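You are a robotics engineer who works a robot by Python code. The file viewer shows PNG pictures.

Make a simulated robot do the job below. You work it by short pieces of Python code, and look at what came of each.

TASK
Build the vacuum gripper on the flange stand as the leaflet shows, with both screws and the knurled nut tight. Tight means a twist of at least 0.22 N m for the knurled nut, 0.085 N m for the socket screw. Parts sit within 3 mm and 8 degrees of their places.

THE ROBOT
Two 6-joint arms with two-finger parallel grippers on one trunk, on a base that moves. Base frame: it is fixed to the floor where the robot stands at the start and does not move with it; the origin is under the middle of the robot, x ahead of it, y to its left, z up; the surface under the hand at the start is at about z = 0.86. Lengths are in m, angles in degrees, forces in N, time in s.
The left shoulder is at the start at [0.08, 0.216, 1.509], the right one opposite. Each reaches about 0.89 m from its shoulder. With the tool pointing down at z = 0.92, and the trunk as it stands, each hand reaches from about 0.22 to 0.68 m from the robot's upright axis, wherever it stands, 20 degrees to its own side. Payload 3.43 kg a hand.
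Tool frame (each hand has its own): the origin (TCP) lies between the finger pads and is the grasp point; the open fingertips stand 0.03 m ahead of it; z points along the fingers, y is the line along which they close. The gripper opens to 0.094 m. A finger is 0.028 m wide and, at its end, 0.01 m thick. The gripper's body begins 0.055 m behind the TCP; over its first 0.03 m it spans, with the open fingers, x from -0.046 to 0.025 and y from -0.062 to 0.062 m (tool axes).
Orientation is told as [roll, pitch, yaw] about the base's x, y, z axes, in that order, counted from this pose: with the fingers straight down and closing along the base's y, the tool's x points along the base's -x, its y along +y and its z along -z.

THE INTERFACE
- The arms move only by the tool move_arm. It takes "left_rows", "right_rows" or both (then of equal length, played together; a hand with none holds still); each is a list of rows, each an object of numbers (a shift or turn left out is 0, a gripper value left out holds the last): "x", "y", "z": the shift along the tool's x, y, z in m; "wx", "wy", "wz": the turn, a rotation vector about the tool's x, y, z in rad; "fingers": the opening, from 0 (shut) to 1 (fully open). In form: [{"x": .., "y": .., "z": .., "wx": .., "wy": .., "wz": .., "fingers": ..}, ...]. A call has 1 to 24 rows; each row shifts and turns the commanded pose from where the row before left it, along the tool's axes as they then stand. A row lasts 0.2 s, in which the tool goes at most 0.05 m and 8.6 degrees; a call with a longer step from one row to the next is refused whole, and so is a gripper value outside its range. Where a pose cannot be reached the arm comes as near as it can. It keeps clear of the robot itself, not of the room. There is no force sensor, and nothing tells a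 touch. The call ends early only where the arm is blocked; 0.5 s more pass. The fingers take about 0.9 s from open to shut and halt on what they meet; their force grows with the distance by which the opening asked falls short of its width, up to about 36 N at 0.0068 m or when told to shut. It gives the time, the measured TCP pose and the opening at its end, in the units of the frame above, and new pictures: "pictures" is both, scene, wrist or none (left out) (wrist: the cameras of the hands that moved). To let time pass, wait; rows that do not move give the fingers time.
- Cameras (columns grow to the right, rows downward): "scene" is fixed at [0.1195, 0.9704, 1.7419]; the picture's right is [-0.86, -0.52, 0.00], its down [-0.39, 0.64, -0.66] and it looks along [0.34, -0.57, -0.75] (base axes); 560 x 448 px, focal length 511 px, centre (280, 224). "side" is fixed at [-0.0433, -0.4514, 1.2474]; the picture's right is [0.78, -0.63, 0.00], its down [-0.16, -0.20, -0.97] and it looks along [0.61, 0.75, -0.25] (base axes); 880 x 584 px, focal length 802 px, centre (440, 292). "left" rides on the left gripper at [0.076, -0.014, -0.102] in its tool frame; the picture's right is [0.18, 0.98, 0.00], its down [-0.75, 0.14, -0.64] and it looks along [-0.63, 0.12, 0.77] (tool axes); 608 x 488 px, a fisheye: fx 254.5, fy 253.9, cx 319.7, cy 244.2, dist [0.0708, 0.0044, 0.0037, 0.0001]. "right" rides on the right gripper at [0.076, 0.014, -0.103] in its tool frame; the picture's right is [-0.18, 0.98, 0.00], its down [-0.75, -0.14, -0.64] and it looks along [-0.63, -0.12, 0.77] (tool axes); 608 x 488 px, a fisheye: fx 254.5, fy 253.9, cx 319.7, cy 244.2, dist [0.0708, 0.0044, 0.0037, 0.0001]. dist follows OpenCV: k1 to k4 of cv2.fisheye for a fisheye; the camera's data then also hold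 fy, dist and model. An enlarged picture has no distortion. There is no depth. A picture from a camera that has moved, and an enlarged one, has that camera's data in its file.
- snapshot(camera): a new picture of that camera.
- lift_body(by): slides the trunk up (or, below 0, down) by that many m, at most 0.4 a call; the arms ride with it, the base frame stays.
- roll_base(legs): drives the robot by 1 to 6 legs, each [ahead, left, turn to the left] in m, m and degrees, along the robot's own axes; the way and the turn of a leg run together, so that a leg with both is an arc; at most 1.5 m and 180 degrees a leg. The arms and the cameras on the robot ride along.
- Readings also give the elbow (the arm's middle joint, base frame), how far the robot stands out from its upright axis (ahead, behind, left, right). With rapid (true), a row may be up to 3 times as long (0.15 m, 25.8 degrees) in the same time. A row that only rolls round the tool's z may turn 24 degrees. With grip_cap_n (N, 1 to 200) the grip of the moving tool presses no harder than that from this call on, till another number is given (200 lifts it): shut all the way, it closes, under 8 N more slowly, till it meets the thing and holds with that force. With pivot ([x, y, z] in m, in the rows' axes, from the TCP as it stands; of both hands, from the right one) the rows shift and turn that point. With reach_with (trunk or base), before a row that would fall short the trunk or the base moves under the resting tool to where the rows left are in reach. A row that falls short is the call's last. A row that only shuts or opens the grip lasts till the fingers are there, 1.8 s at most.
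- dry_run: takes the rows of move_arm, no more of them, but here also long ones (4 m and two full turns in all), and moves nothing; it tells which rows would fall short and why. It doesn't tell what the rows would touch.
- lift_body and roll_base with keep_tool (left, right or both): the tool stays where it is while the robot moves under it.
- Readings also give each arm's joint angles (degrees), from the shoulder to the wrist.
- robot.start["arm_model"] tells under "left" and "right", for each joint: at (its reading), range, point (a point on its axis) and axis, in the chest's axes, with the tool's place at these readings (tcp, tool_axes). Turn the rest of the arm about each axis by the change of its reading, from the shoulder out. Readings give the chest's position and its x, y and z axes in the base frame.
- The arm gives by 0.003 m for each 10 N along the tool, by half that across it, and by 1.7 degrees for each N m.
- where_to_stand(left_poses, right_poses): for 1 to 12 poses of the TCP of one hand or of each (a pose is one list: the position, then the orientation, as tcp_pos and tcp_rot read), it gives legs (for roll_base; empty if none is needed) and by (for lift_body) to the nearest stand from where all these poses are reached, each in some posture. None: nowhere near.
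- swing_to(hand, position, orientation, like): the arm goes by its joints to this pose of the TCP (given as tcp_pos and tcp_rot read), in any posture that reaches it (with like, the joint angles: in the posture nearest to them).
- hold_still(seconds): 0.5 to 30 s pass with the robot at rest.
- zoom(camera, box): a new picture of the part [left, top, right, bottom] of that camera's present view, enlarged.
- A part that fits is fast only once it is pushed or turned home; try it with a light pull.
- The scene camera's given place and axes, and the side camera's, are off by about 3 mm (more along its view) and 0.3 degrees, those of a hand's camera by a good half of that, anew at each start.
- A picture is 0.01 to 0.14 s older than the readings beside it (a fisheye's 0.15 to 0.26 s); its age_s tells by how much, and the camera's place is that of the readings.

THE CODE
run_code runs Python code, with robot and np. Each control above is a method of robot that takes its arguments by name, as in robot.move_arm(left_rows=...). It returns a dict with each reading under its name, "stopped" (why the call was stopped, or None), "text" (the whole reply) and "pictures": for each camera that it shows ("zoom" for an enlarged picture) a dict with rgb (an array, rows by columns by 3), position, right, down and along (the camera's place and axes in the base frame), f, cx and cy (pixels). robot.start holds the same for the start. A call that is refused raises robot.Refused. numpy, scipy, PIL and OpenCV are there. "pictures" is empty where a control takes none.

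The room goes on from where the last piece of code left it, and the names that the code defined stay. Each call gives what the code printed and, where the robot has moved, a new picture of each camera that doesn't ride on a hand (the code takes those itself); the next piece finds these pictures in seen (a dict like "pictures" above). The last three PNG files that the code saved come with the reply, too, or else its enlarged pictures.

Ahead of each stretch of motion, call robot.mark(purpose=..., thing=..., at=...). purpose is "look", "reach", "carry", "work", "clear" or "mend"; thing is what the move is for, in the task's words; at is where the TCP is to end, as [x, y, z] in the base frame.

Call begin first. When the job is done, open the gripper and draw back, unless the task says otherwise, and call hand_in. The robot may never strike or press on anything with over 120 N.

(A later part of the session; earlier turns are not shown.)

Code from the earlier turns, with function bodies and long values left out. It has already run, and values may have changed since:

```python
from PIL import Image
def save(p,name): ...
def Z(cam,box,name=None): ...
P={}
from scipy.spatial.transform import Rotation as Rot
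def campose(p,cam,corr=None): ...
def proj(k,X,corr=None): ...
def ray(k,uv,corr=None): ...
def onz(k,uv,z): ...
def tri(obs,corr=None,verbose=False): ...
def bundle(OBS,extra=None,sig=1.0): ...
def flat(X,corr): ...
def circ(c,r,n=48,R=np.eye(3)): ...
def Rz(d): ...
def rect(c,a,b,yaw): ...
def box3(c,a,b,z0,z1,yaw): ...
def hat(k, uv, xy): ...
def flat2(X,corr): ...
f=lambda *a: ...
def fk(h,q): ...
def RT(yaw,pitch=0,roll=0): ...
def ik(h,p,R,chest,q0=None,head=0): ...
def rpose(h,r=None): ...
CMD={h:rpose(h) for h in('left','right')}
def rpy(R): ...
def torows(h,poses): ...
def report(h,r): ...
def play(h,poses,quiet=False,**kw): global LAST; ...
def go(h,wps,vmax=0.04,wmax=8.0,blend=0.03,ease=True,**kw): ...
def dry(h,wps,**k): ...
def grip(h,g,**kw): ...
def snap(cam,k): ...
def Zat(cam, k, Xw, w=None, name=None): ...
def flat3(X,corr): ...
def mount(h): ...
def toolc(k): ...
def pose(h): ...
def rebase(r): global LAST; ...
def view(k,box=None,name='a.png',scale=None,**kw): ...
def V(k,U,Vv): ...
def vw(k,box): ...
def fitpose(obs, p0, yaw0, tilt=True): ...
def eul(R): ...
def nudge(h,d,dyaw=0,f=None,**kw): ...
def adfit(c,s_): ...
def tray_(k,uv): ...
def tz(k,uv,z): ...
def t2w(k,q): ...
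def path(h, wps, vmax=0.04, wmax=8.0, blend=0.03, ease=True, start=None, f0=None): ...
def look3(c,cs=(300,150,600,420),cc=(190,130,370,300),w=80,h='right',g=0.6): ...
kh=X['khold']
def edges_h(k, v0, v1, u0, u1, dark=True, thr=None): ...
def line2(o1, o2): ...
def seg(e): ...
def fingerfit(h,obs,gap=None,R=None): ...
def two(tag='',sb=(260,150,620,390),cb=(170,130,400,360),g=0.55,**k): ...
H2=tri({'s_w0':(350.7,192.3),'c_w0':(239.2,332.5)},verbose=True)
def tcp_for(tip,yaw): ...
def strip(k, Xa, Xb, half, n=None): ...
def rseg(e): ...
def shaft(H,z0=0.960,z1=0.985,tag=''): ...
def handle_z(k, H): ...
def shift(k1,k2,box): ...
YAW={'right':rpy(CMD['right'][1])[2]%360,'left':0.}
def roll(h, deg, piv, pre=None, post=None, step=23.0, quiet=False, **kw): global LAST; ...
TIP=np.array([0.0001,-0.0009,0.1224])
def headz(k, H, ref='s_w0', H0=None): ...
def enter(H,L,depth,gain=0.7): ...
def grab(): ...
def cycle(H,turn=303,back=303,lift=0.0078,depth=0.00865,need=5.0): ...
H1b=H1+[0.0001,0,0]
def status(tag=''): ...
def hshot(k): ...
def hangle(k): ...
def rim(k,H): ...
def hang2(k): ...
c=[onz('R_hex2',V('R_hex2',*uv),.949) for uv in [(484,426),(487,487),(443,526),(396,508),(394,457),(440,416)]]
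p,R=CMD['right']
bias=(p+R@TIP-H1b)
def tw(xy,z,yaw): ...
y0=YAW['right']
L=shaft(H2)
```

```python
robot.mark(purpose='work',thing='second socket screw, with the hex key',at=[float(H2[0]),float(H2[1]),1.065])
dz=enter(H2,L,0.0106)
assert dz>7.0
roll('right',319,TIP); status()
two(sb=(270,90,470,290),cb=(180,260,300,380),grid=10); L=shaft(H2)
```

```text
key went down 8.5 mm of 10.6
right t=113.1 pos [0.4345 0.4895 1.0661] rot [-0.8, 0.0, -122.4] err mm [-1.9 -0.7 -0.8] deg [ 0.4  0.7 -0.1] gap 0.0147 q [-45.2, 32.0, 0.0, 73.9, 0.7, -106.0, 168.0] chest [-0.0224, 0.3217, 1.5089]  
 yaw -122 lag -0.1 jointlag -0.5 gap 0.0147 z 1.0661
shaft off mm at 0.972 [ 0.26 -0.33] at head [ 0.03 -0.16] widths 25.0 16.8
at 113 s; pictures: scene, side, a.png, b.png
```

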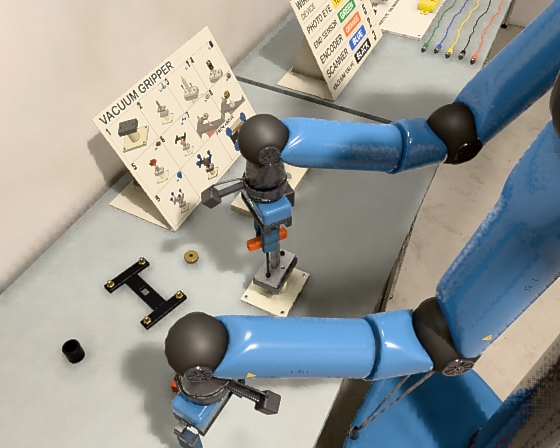

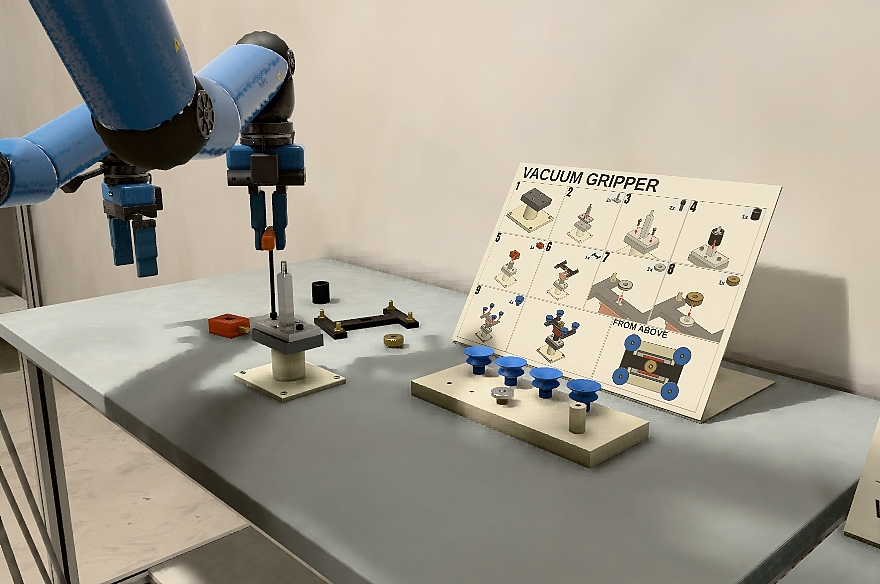

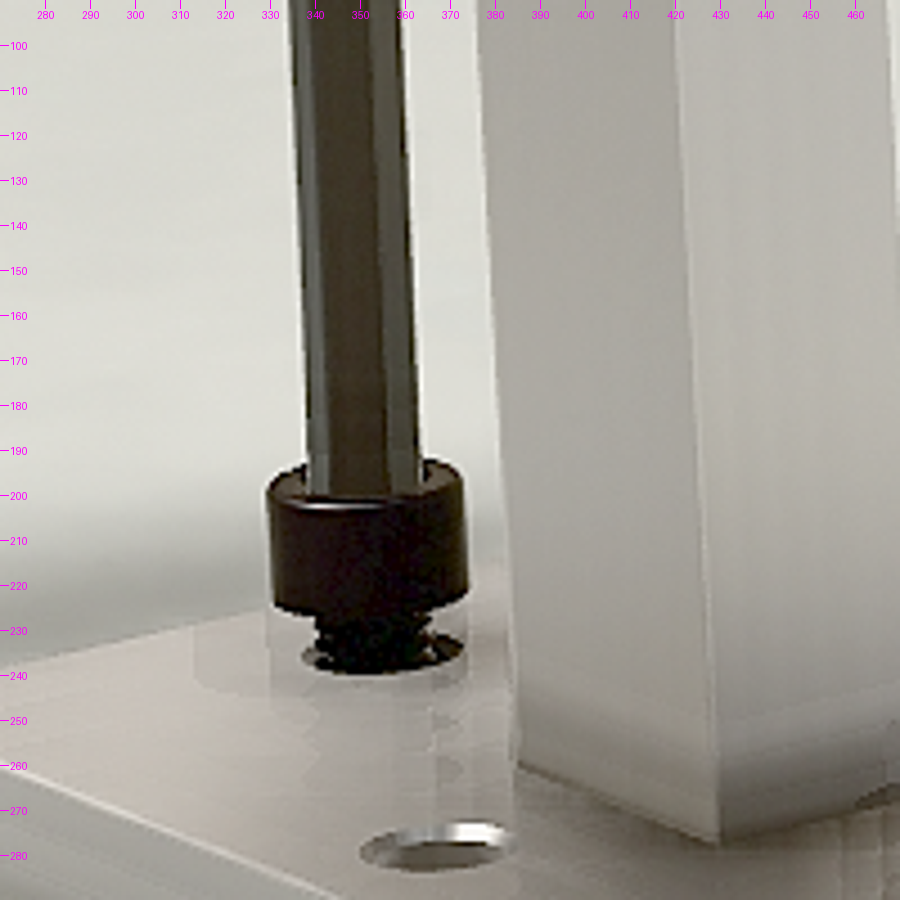

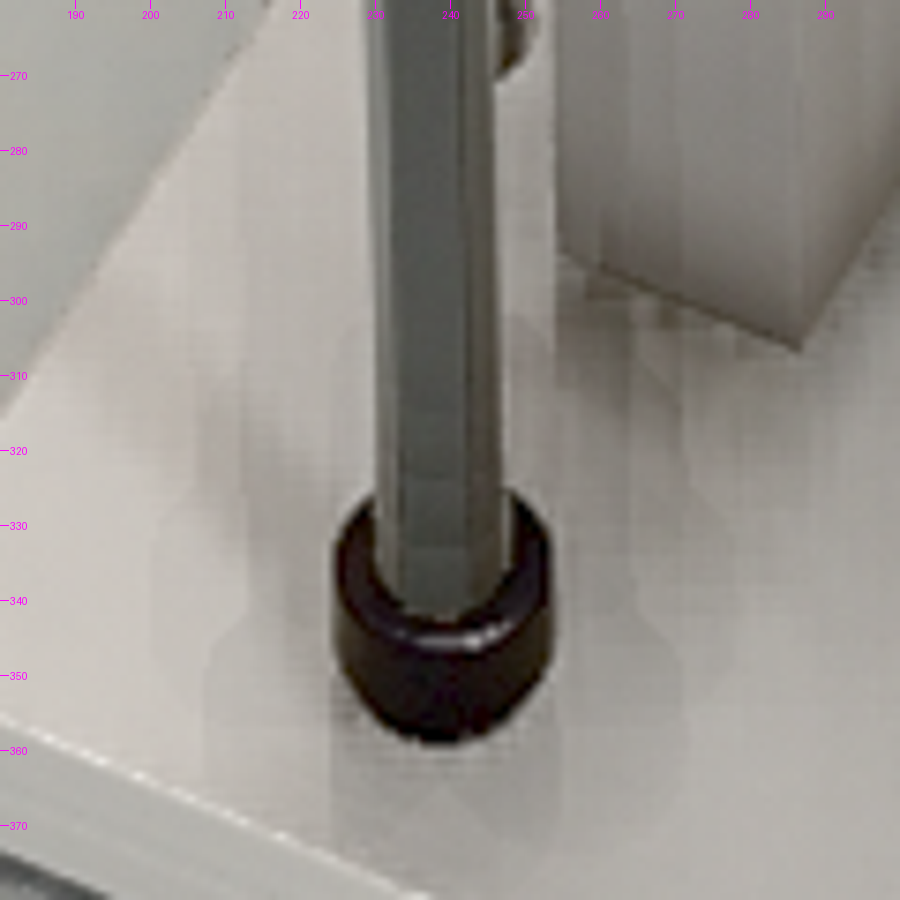

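```python
def headz(k,H):
    im=P[k]['rgb'].astype(float).mean(2)[190:228,341:348].mean(1); g=np.diff(im); i=np.argmin(g[8:])+8; return 190+i+1
print(headz('s_w0',H2),headz('s_w',H2))
H2b=H2+[0.0002,-0.0002,0]
for i in range(4): cycle(H2b,need=4.6); status()
two(sb=(270,90,470,290),cb=(180,260,300,380),grid=10)
```

```text
200 203
shaft off mm at 0.972 [-0.65 -0.98] at head [-0.61 -0.94] widths 25.1 17.0
key went down 6.7 mm of 8.7
right t=121.3 pos [0.4348 0.4913 1.0661] rot [-0.2, 0.3, -122.5] err mm [-2.   0.4  0.1] deg [ 0.4  0.  -0.2] gap 0.0147 q [-45.5, 31.8, 0.0, 74.1, 0.2, -105.8, 168.2] chest [-0.0226, 0.3212, 1.5089]  
down mm 207
 yaw -122 lag -0.2 jointlag -0.4 gap 0.0147 z 1.0661
shaft off mm at 0.972 [1.34 0.61] at head [1.35 0.69] widths 25.1 17.0
key went down 7.3 mm of 8.7
right t=129.7 pos [0.4347 0.4909 1.0659] rot [-0.2, 0.0, -122.3] err mm [-1.2  0.5  0.7] deg [ 0.1  0.2 -0. ] gap 0.0147 q [-45.5, 32.0, 0.0, 73.6, 0.2, -105.7, 168.1] chest [-0.0226, 0.3212, 1.5089]  
down mm 210
 yaw -122 lag 0.0 jointlag -0.3 gap 0.0147 z 1.0659
shaft off mm at 0.972 [-0.13 -0.35] at head [-0.06 -0.16] widths 25.1 17.0
key went down 7.4 mm of 8.7
right t=138.1 pos [0.4349 0.4921 1.0649] rot [-0.5, -0.2, -122.3] err mm [-1.   1.6  0.6] deg [ 0.1  0.5 -0. ] gap 0.0147 q [-45.3, 32.2, 0.0, 73.1, 0.5, -105.6, 168.0] chest [-0.0227, 0.3212, 1.5089]  
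down mm 214
 yaw -122 lag 0.0 jointlag -0.4 gap 0.0147 z 1.0649
shaft off mm at 0.972 [-0.37 -0.61] at head [-0.3  -0.57] widths 25.1 17.0
key went down 6.8 mm of 8.7
right t=146.3 pos [0.4328 0.4918 1.0632] rot [0.0, -0.1, -122.4] err mm [-3.3  0.9 -0.3] deg [-0.1  0.1 -0.1] gap 0.0147 q [-45.7, 31.8, 0.0, 73.6, 0.0, -105.5, 168.2] chest [-0.022, 0.3214, 1.5089]  
down mm 217
 yaw -122 lag -0.1 jointlag -0.2 gap 0.0147 z 1.0632
at 146 s; pictures: scene, side, a.png, b.png
```

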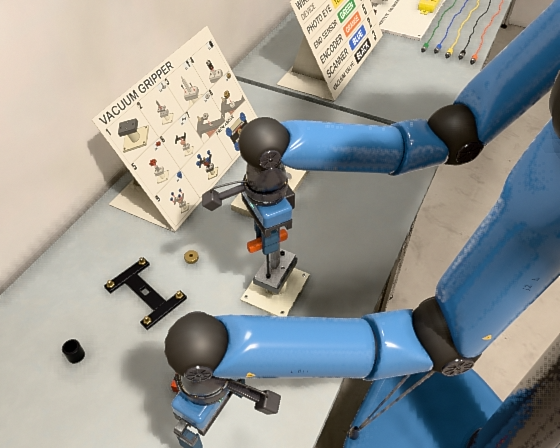

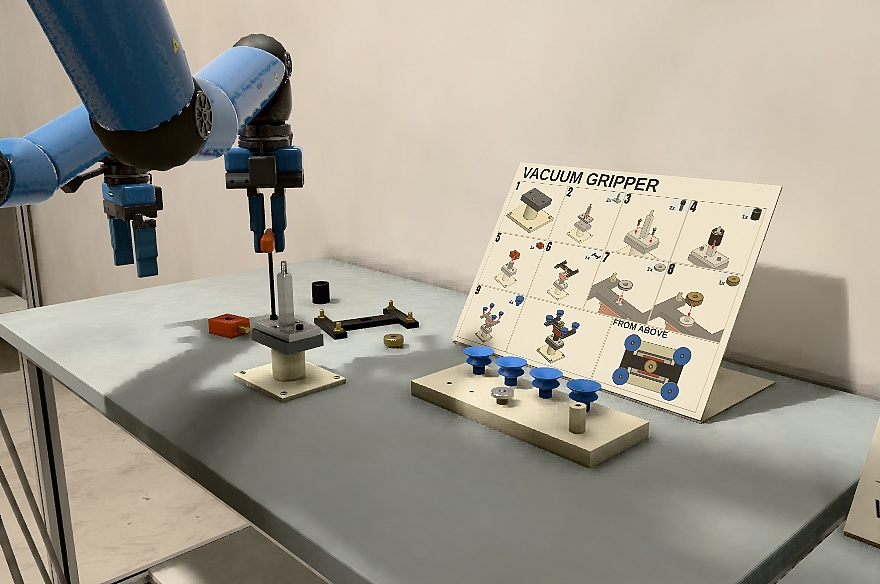

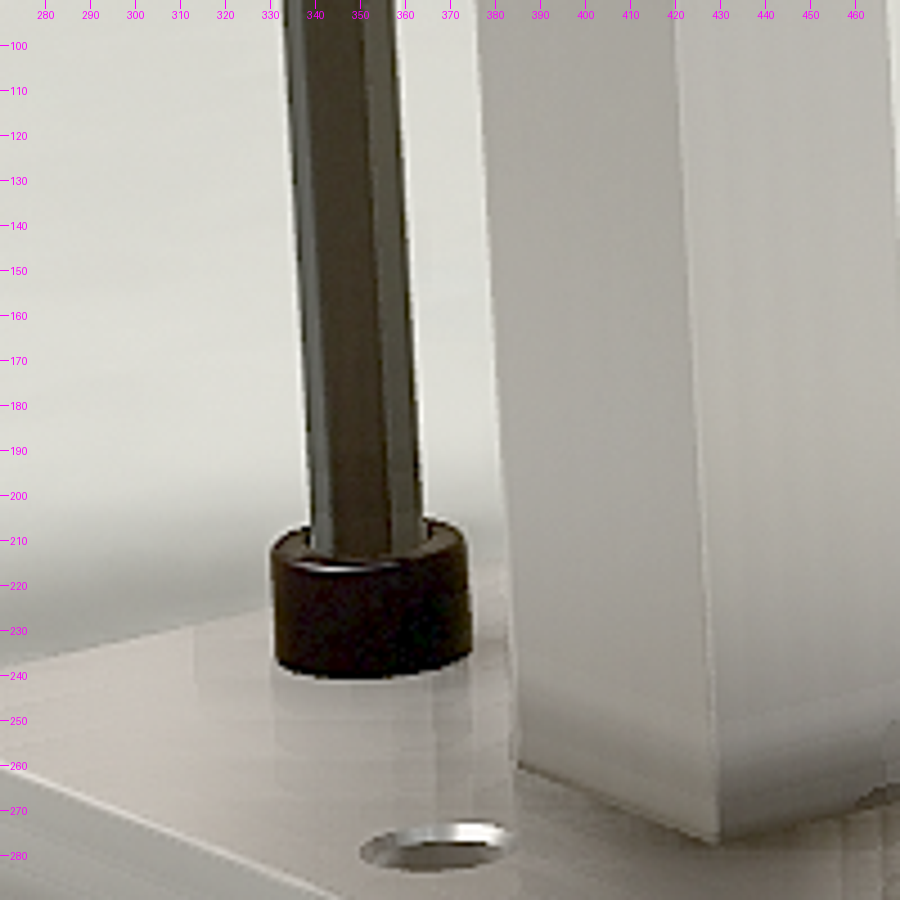

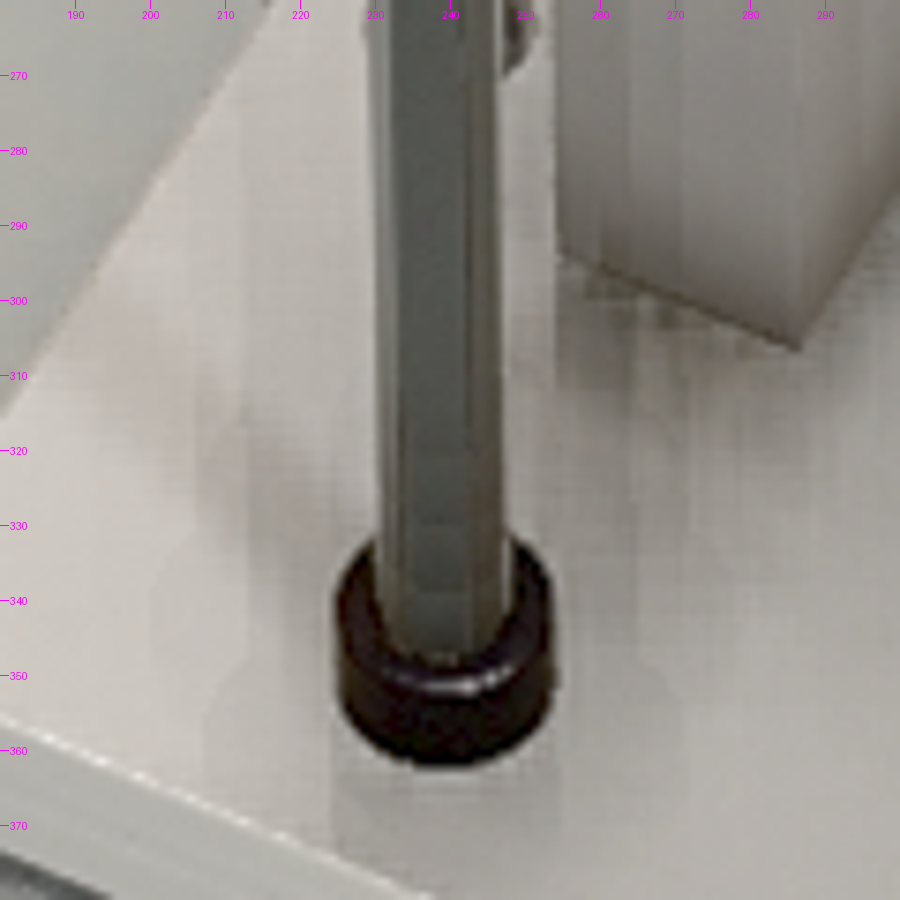

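```python
cycle(H2b,turn=0,lift=0.007,depth=0.0075,need=4.3)
hshot('R_t0'); print('unloaded',hang2('R_t0'))
roll('right',62,TIP,quiet=True,grip_cap_n=8); g=status(); hshot('R_t2'); print(hang2('R_t2'))
for i in range(6):
    if g>0.01625: break
    roll('right',13,TIP,quiet=True); g=status(); hshot('R_t2'); print(hang2('R_t2'))
two(sb=(270,90,470,290),cb=(180,260,300,380),grid=10); view('R_t2',None,'c.png',grid=50)
```

```text
shaft off mm at 0.972 [-0.63 -0.12] at head [-0.49  0.04] widths 25.1 17.0
key went down 4.7 mm of 7.5
unloaded [-8.54, 7.43]
 yaw 119 lag 0.2 jointlag 0.2 gap 0.0156 z 1.0639
[-9.05, 7.07]
 yaw 106 lag 0.5 jointlag 0.3 gap 0.0160 z 1.0639
[-9.26, 6.93]
 yaw 93 lag 0.3 jointlag 0.1 gap 0.0163 z 1.0639
[-9.76, 6.5]
at 154 s; pictures: scene, side, a.png, b.png, c.png
```

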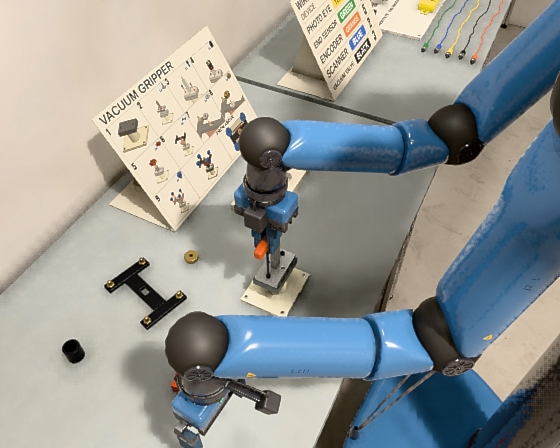

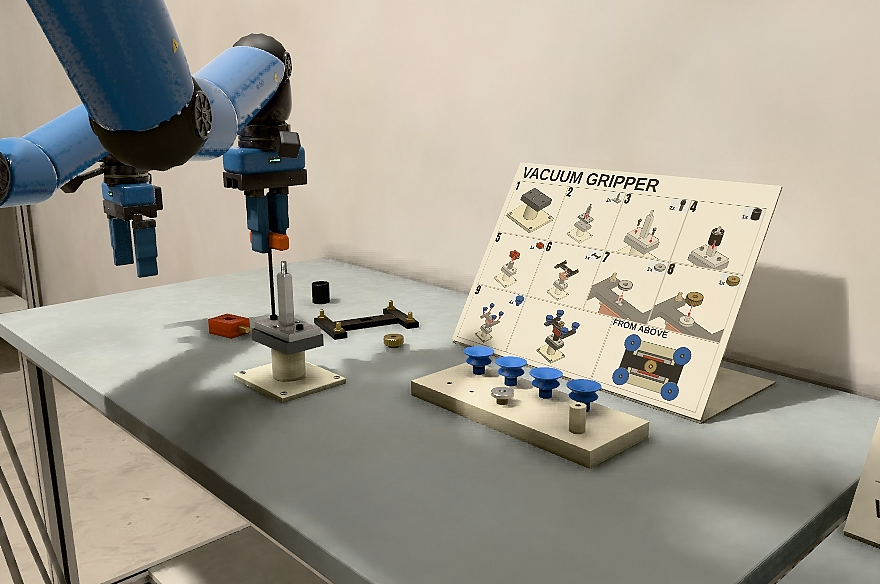

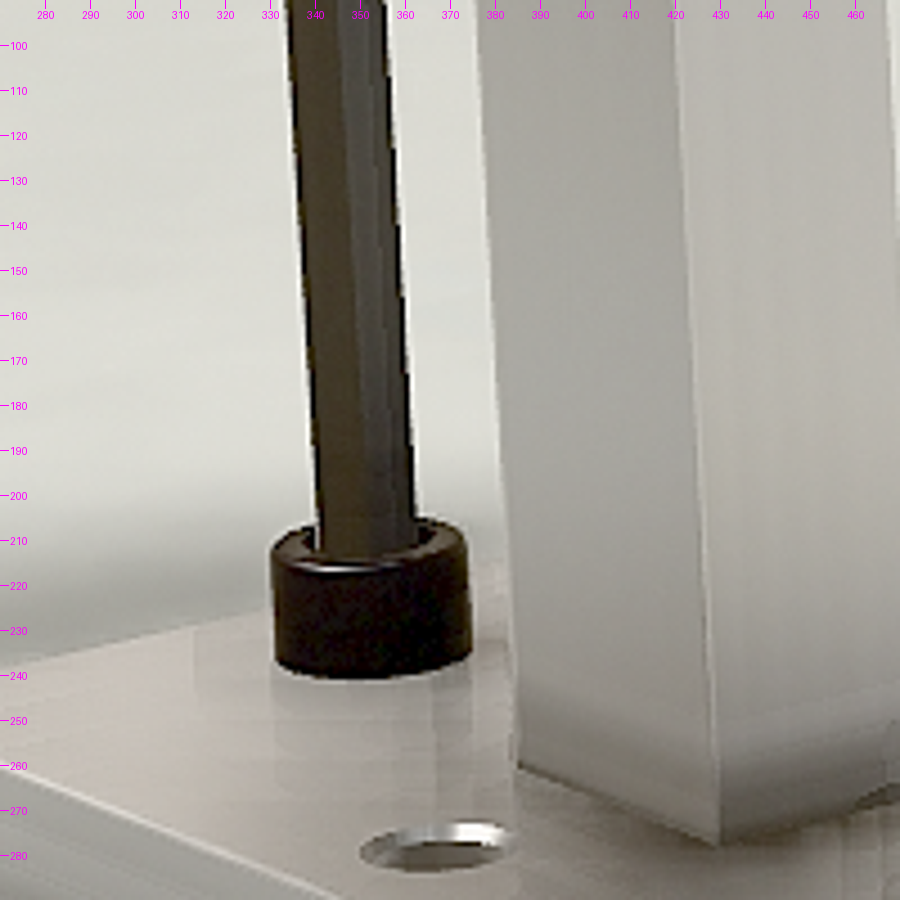

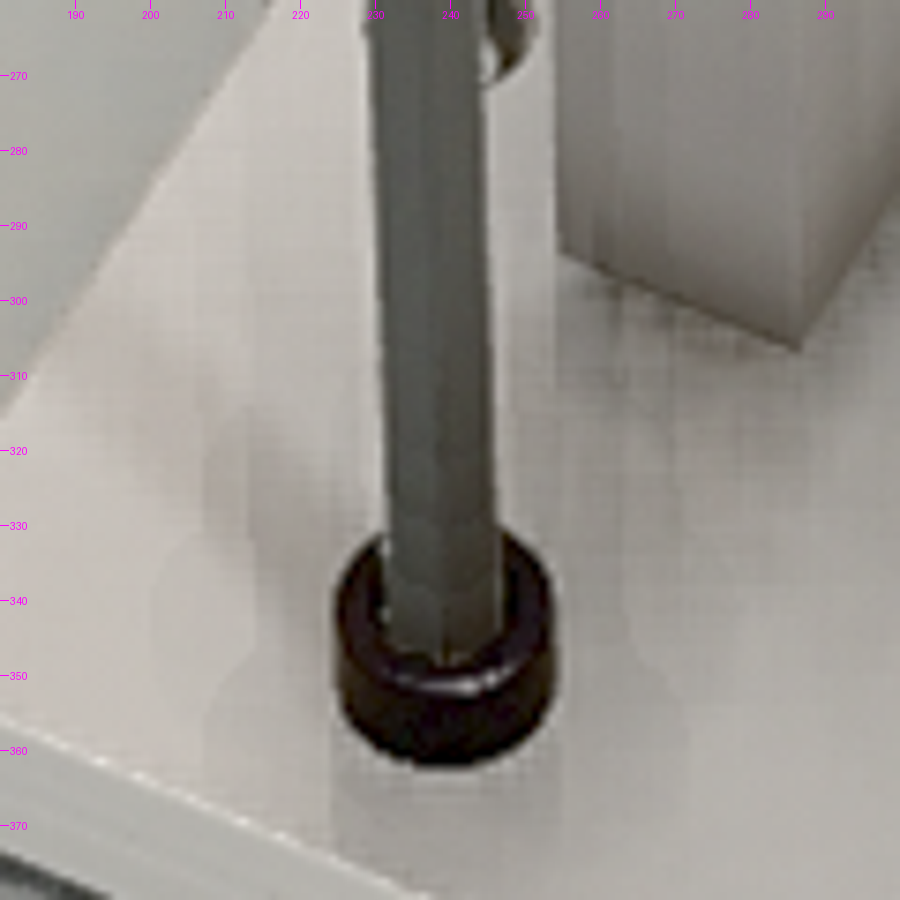

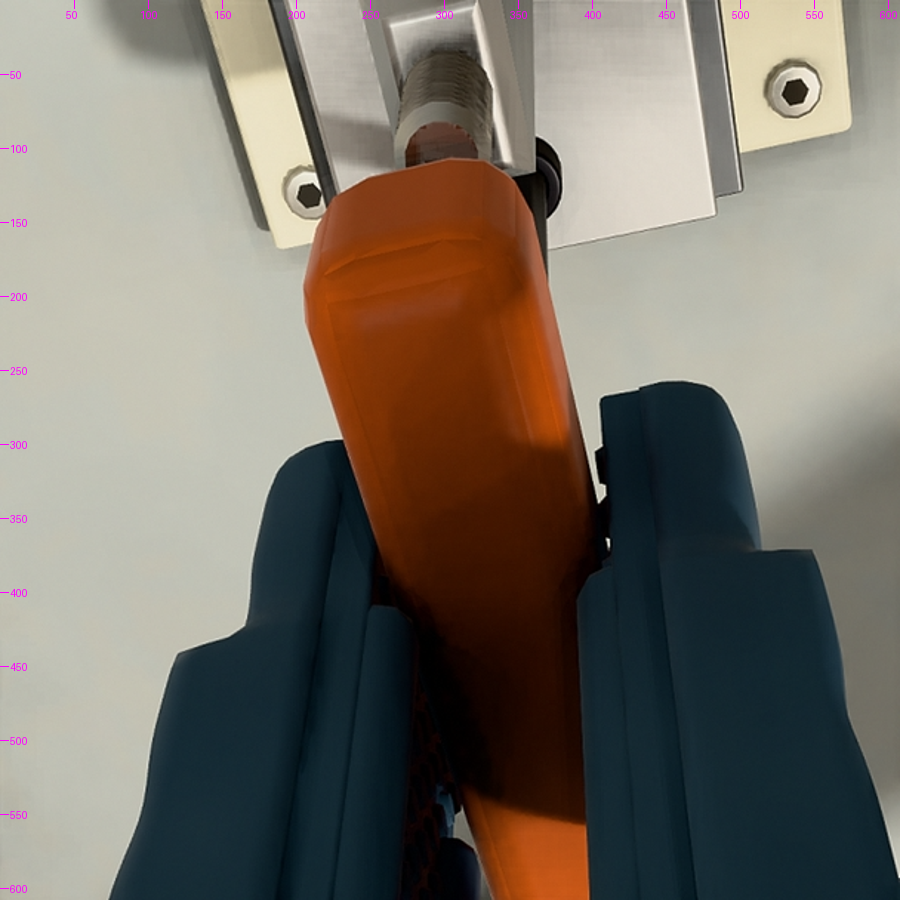

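```python
roll('right',-6,TIP,quiet=True,grip_cap_n=200); status()
robot.mark(purpose='carry',thing='T-handle hex key, back to its holder',at=[float(kh[0]),float(kh[1]),1.003])
p,R=CMD['right']
r=go('right',[(p+[0,0,0.010],None)],vmax=0.005,quiet=True)
kq=tcp_for([kh[0]+0.002,kh[1],0],94.4)[0]
r=go('right',[([0.475,0.488,1.08],RT(98)),([kq[0],kq[1],1.058],RT(94.4)),([kq[0],kq[1],1.040],None)],blend=0.02); YAW['right']=94.4
def kview():
    Zat('side','s_wk',kh+[0,0,0.02],None); Zat('scene','c_wk',kh+[0,0,0.02],None)
    view('s_wk',(360,280,520,440),'a.png',gamma=.6,grid=10); view('c_wk',(230,200,330,300),'b.png',gamma=.6,grid=10)
kview()
```

```text
yaw 99 lag -0.1 jointlag -0.3 gap 0.0145 z 1.0630
right t=159.0 pos [0.5802 0.0801 1.0372] rot [0.1, -0.4, 94.1] err mm [-0.8 -0.1 -2.8] deg [ 0.4  0.1 -0.3] gap 0.0145 q [3.1, 28.3, 0.0, 74.7, 0.4, -103.2, -96.9] chest [-0.0211, 0.3203, 1.5072]
at 159 s; pictures: scene, side, a.png, b.png
```

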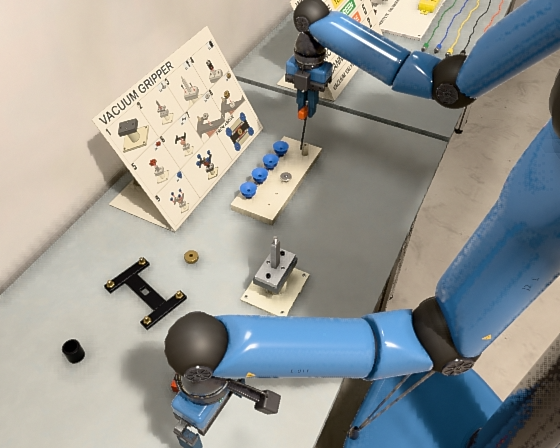

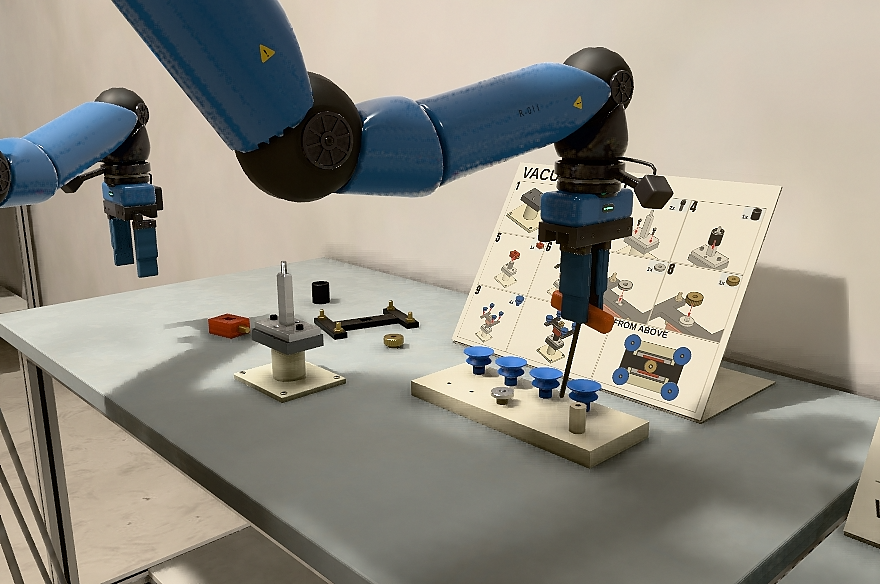

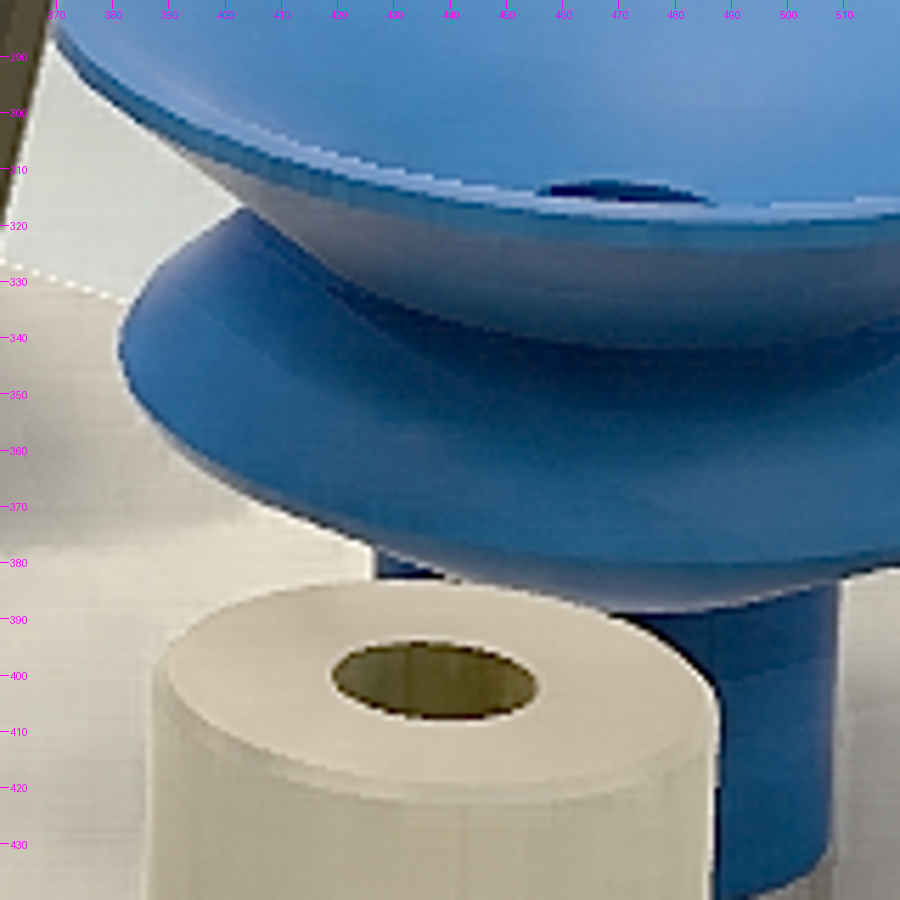

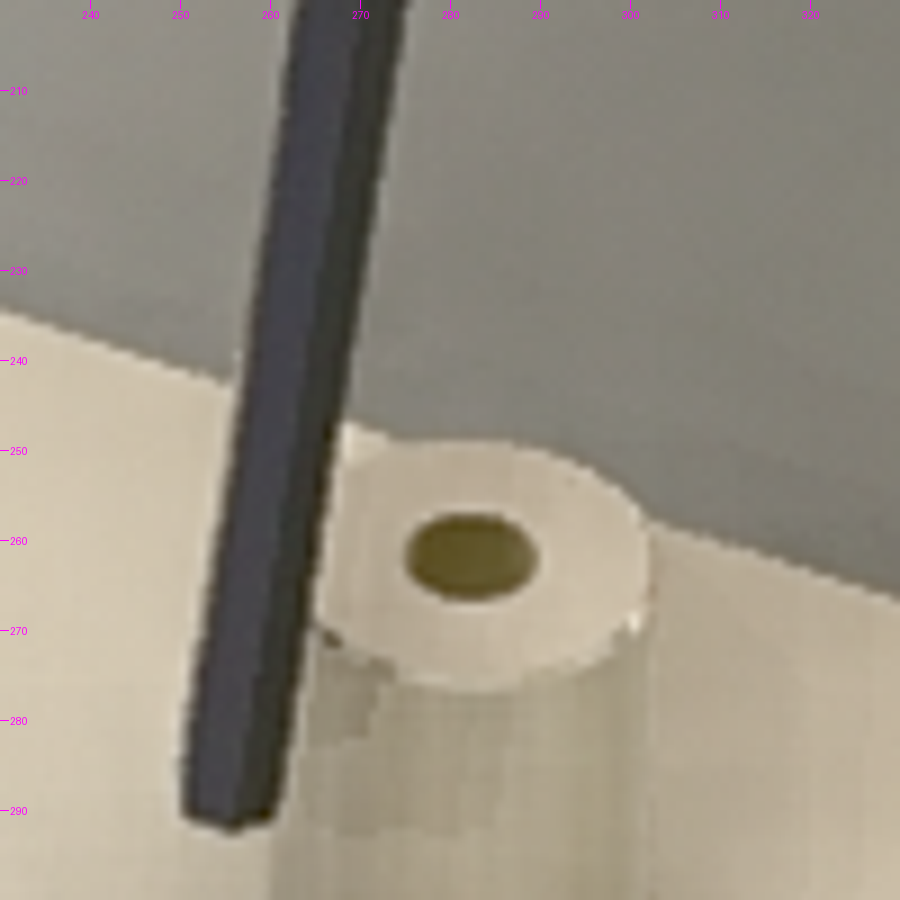

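```python
two(g=0.55)
Zat('side','s_k5',kh+[0,0.01,0.055],220); Zat('scene','c_k5',kh+[0,0.01,0.055],94)
A=view('s_k5',(250,60,650,584),None,gamma=.7); B=view('c_k5',(170,0,420,448),None,gamma=.7)
I=Image.new('RGB',(A.width+B.width,900)); I.paste(A,(0,0)); I.paste(B,(A.width,0)); I.save('c.png'); print(A.width)
hshot('R_t3'); print(hangle('R_t3'))
```

```text
687
(array([ 2.17, -6.31,  0.65,  7.45]), np.float64(41.56))
at 159 s; pictures: a.png, b.png, c.png
```

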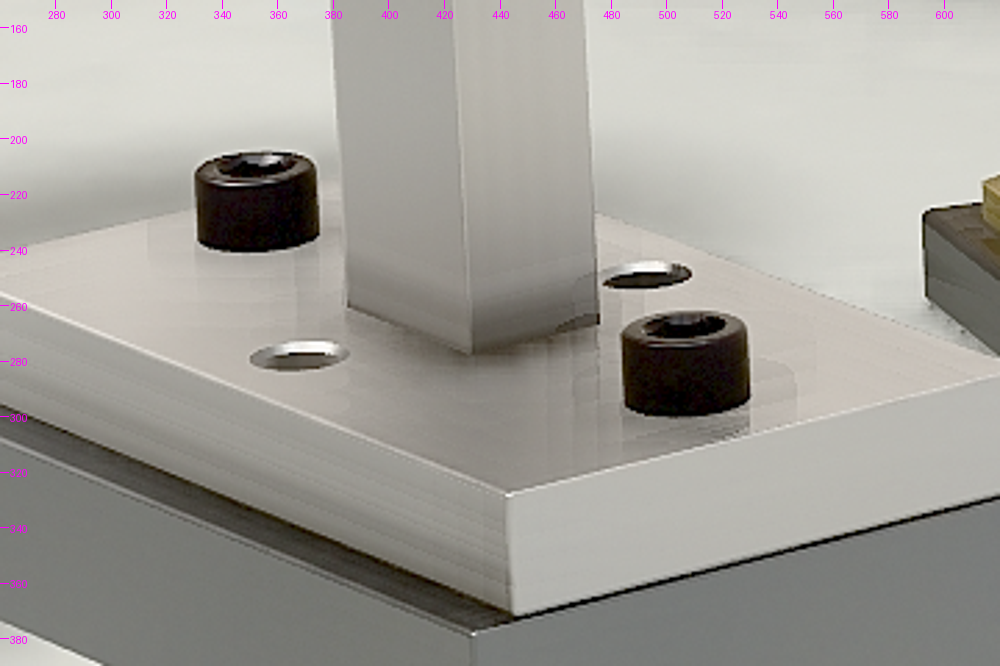

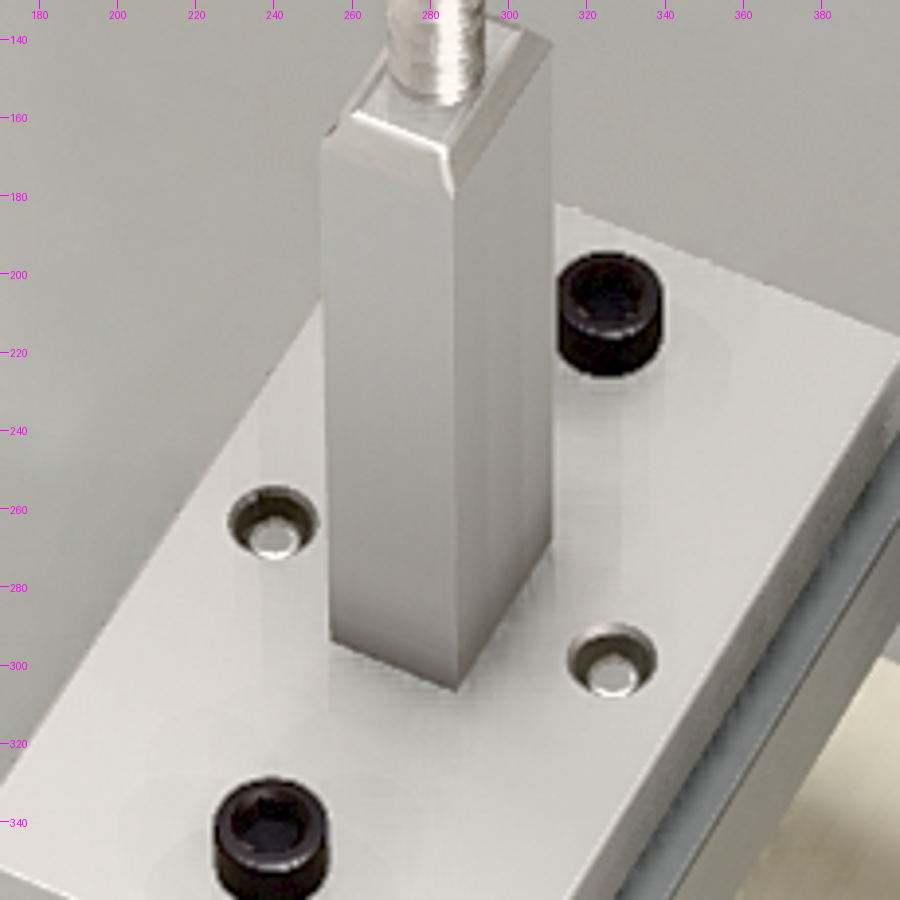

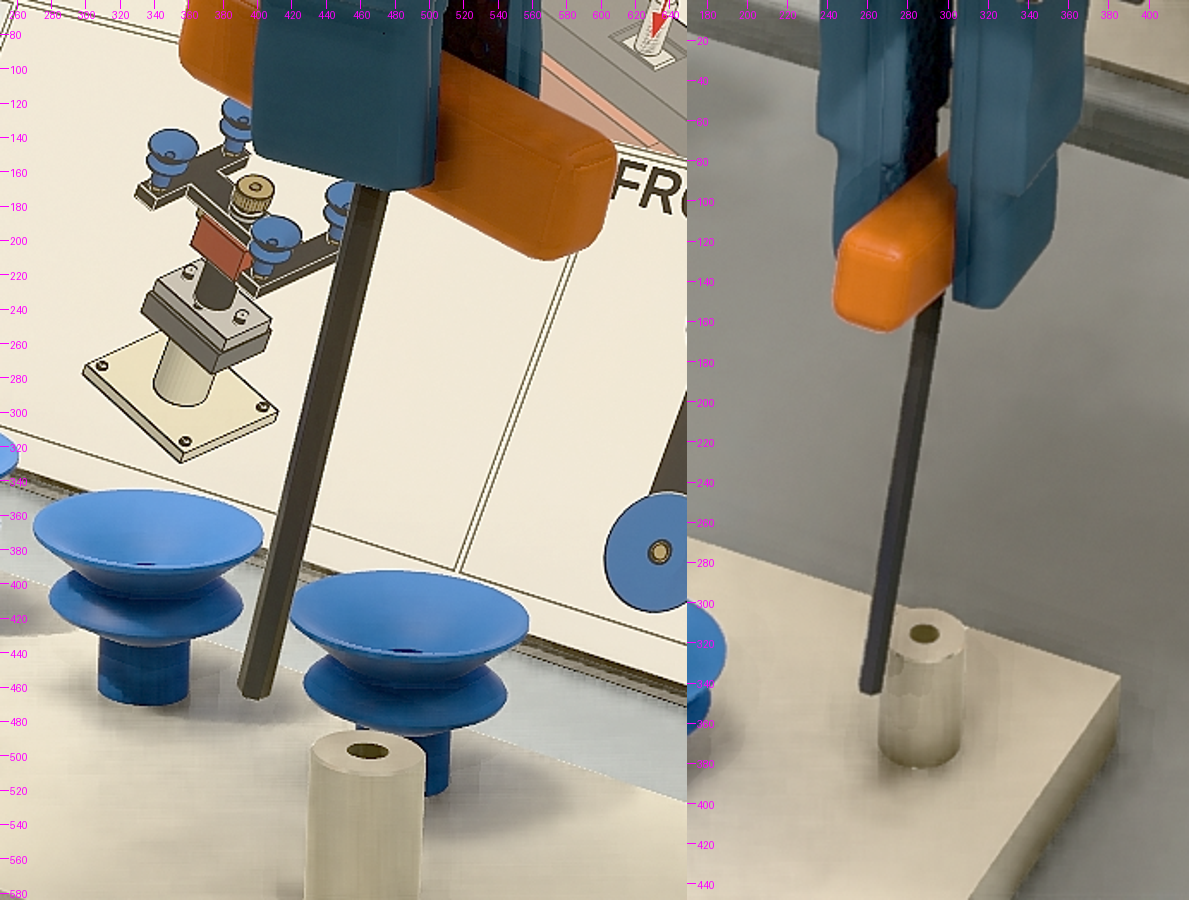

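```python
tp=tri({'s_k5':V('s_k5',254.5,693),'c_k5':V('c_k5',871-687,689)},verbose=True)
e1=edges_h('s_k5',290,340,405,460); e2=edges_h('c_k5',175,275,260,305)
Lk=line2(('s_k5',[V('s_k5',254.5,693),V('s_k5',371,192)]),('c_k5',seg(e2)))
u=Lk(1.0)-Lk(0.92); u/=np.linalg.norm(u); print(u,np.degrees(np.arccos(u[2])),Lk(tp[2]))
hole=tri({'s_wk':(437.3,401),'c_wk':(282.4,261.8)},verbose=True)
p,R=pose('right'); pr=rpose('right')[0]; pm=(p+pr)/2; print('tip tool',R.T@(tp-pm))
ax=np.cross(u,[0,0,1.]); D=Rot.from_rotvec(ax/np.linalg.norm(ax)*np.arccos(u[2])).as_matrix()
pc,Rc=CMD['right']; tgt=hole+[0,0,0.006]
pn=(tgt+D@(pm-tp))+(pc-pm); Rn=D@Rc; print(pn,rpy(Rn))
dry('right',[(pn,Rn)])
```

```text
[0.5795 0.1036 0.9123] {'s_k5': [0.2, -0.2], 'c_k5': [0.1, 0.3]}
[ 0.0004 -0.2183  0.9759] 12.608344236619448 [0.5797 0.1038 0.9123]
[0.5798 0.0798 0.91  ] {'s_wk': [0.2, -0.2], 'c_wk': [0.2, 0.5]}
right cam-pose [0.58   0.0799 1.0374] [ 0.07 -0.45 94.03] - cmd mm [-0.9 -0.3 -2.6] deg [ 0.45  0.1  -0.37]
tip tool [-0.0226 -0.0012  0.1252]
[0.5812 0.0843 1.0458] [ 0.9569 12.5726 94.5054]
every row is in reach
at 159 s; pictures: scene, side
```

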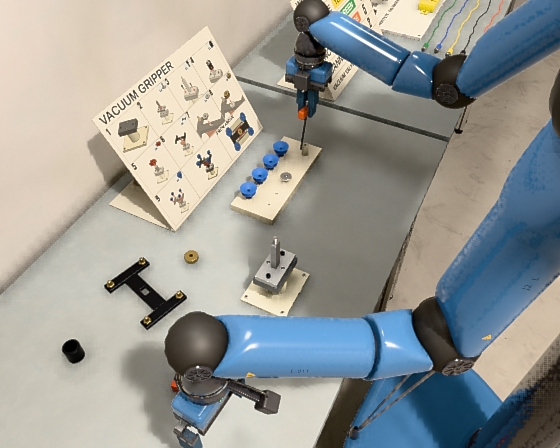

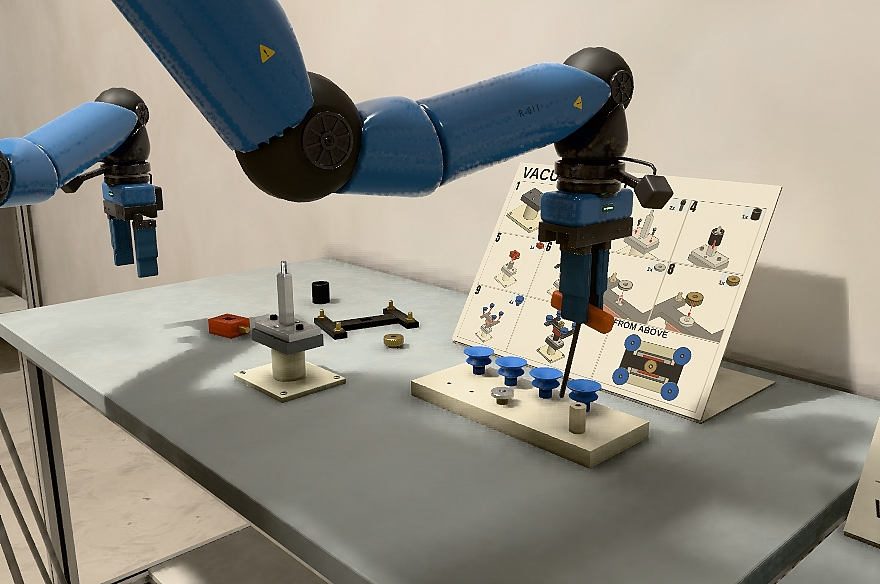

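```python
robot.mark(purpose='mend',thing='T-handle hex key, tilted in the grip',at=[float(v) for v in pn])
Dh=Rot.from_rotvec(Rot.from_matrix(D).as_rotvec()*0.3).as_matrix()
r=go('right',[(pc+(pn-pc)*[.3,.3,.9],Dh@Rc),(pn,Rn)],vmax=0.006,wmax=3.5,blend=0)
kview(); L=shaft(hole,0.93,0.96,'k')
```

```text
right t=160.4 pos [0.5802 0.0847 1.044 ] rot [1.3, 12.3, 94.2] err mm [-1.   0.4 -1.8] deg [ 0.2  0.4 -0.4] gap 0.0145 q [-2.3, 28.5, 0.0, 74.6, -12.7, -103.8, -94.6] chest [-0.0215, 0.3201, 1.5072]  
shaft off mm at 0.945 [-0.58 -0.27] at head [-1.05  0.13] widths 25.9 12.1
at 160 s; pictures: scene, side, a.png, b.png
```

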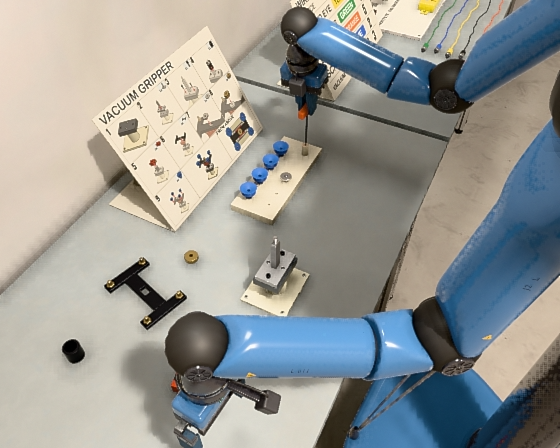

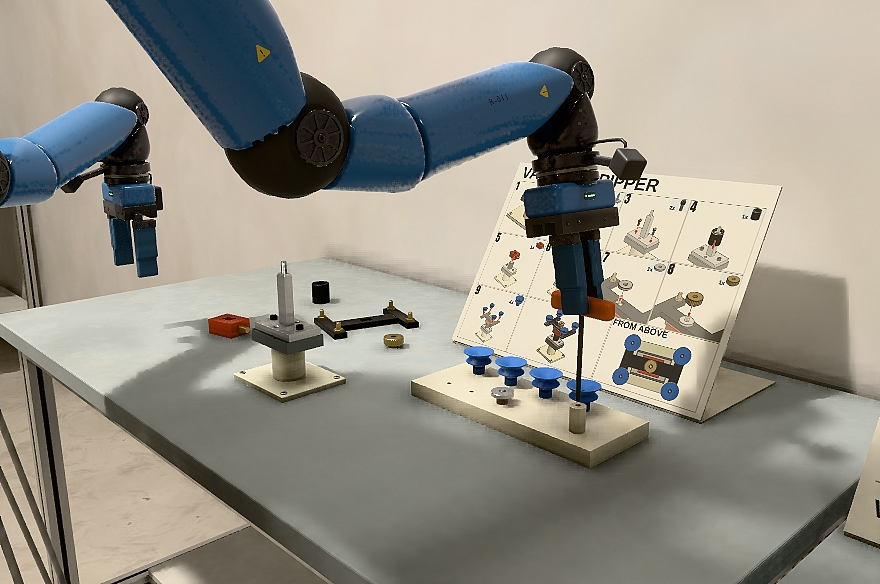

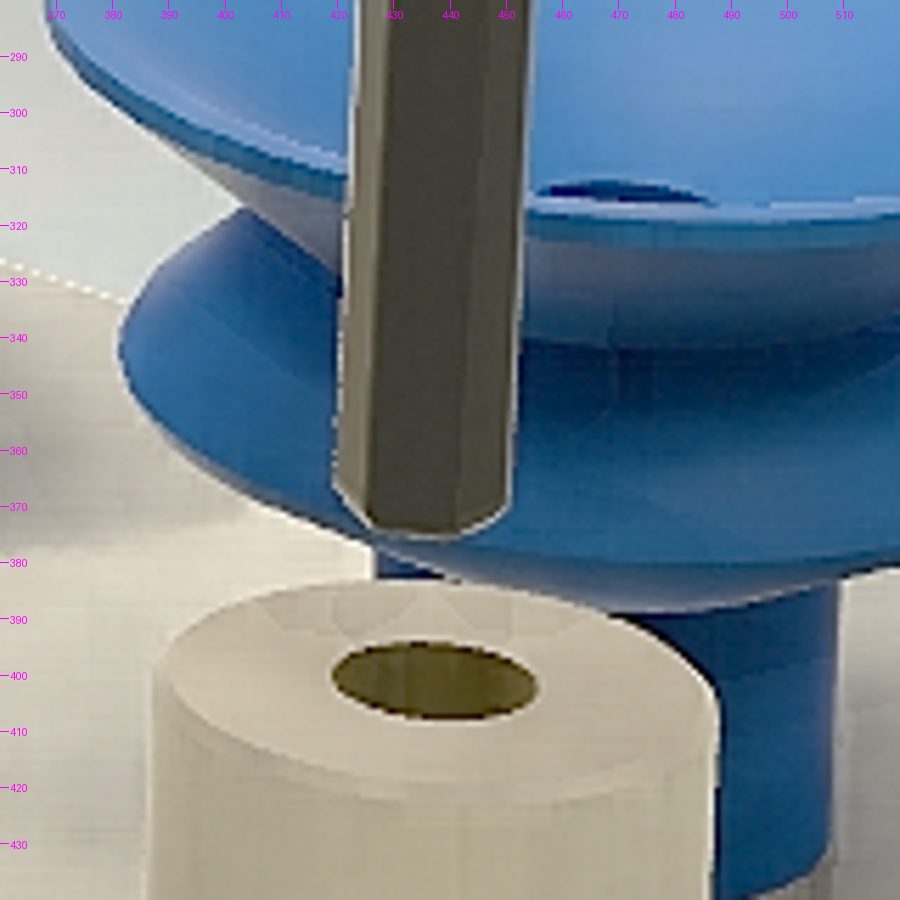

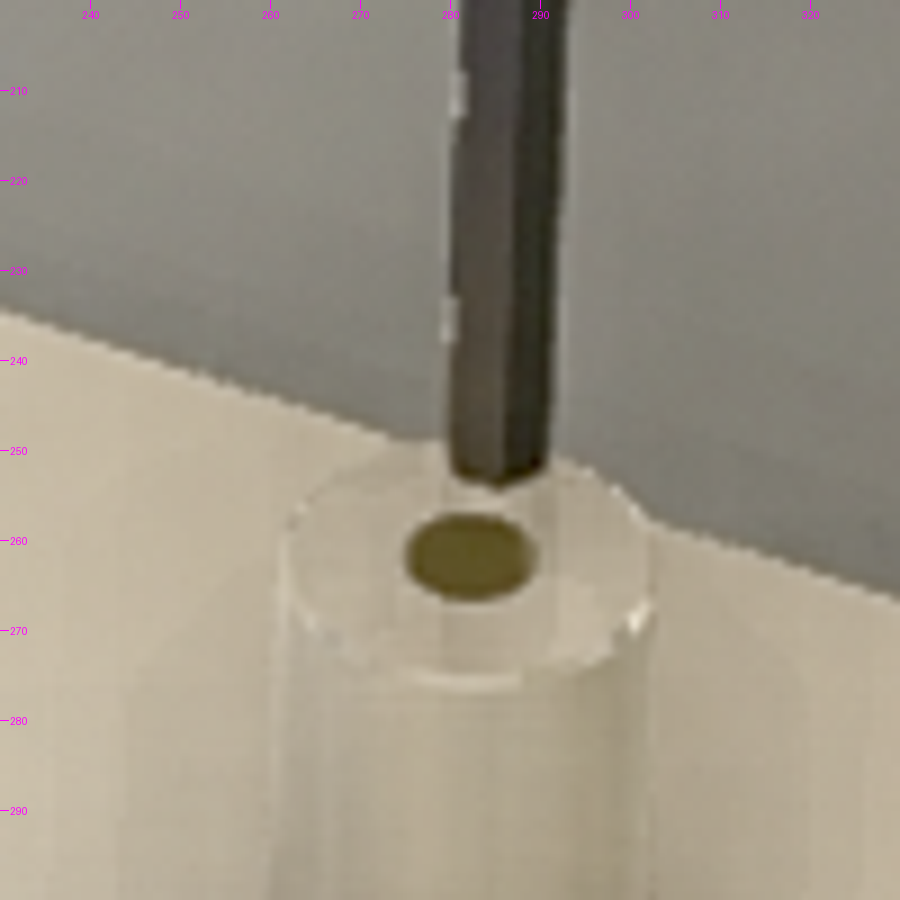

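```python
tp=tri({'s_wk':(434.8,369),'c_wk':(285.4,250.3)},verbose=True); print((tp-hole)*1000)
robot.mark(purpose='carry',thing='T-handle hex key, into its holder',at=[float(pn[0]),float(pn[1]),1.009])
r=nudge('right',[0.0011,0.0001,-0.004],vmax=0.002)
kview(); L=shaft(hole,0.93,0.96,'k')
```

```text
[0.5786 0.0797 0.9165] {'s_wk': [0.3, -0.3], 'c_wk': [0.3, 0.8]}
[-1.1535 -0.0938  6.5431]
right t=161.6 pos [0.5798 0.0833 1.0388] rot [1.4, 12.2, 94.2] err mm [-2.5 -1.1 -3. ] deg [ 0.3  0.5 -0.4] gap 0.0145 q [-2.3, 28.6, 0.0, 73.6, -12.6, -102.9, -94.3] chest [-0.0213, 0.3201, 1.5072]  
shaft off mm at 0.945 [ 0.45 -0.09] at head [-0.03  0.43] widths 25.9 11.9
at 162 s; pictures: scene, side, a.png, b.png
```

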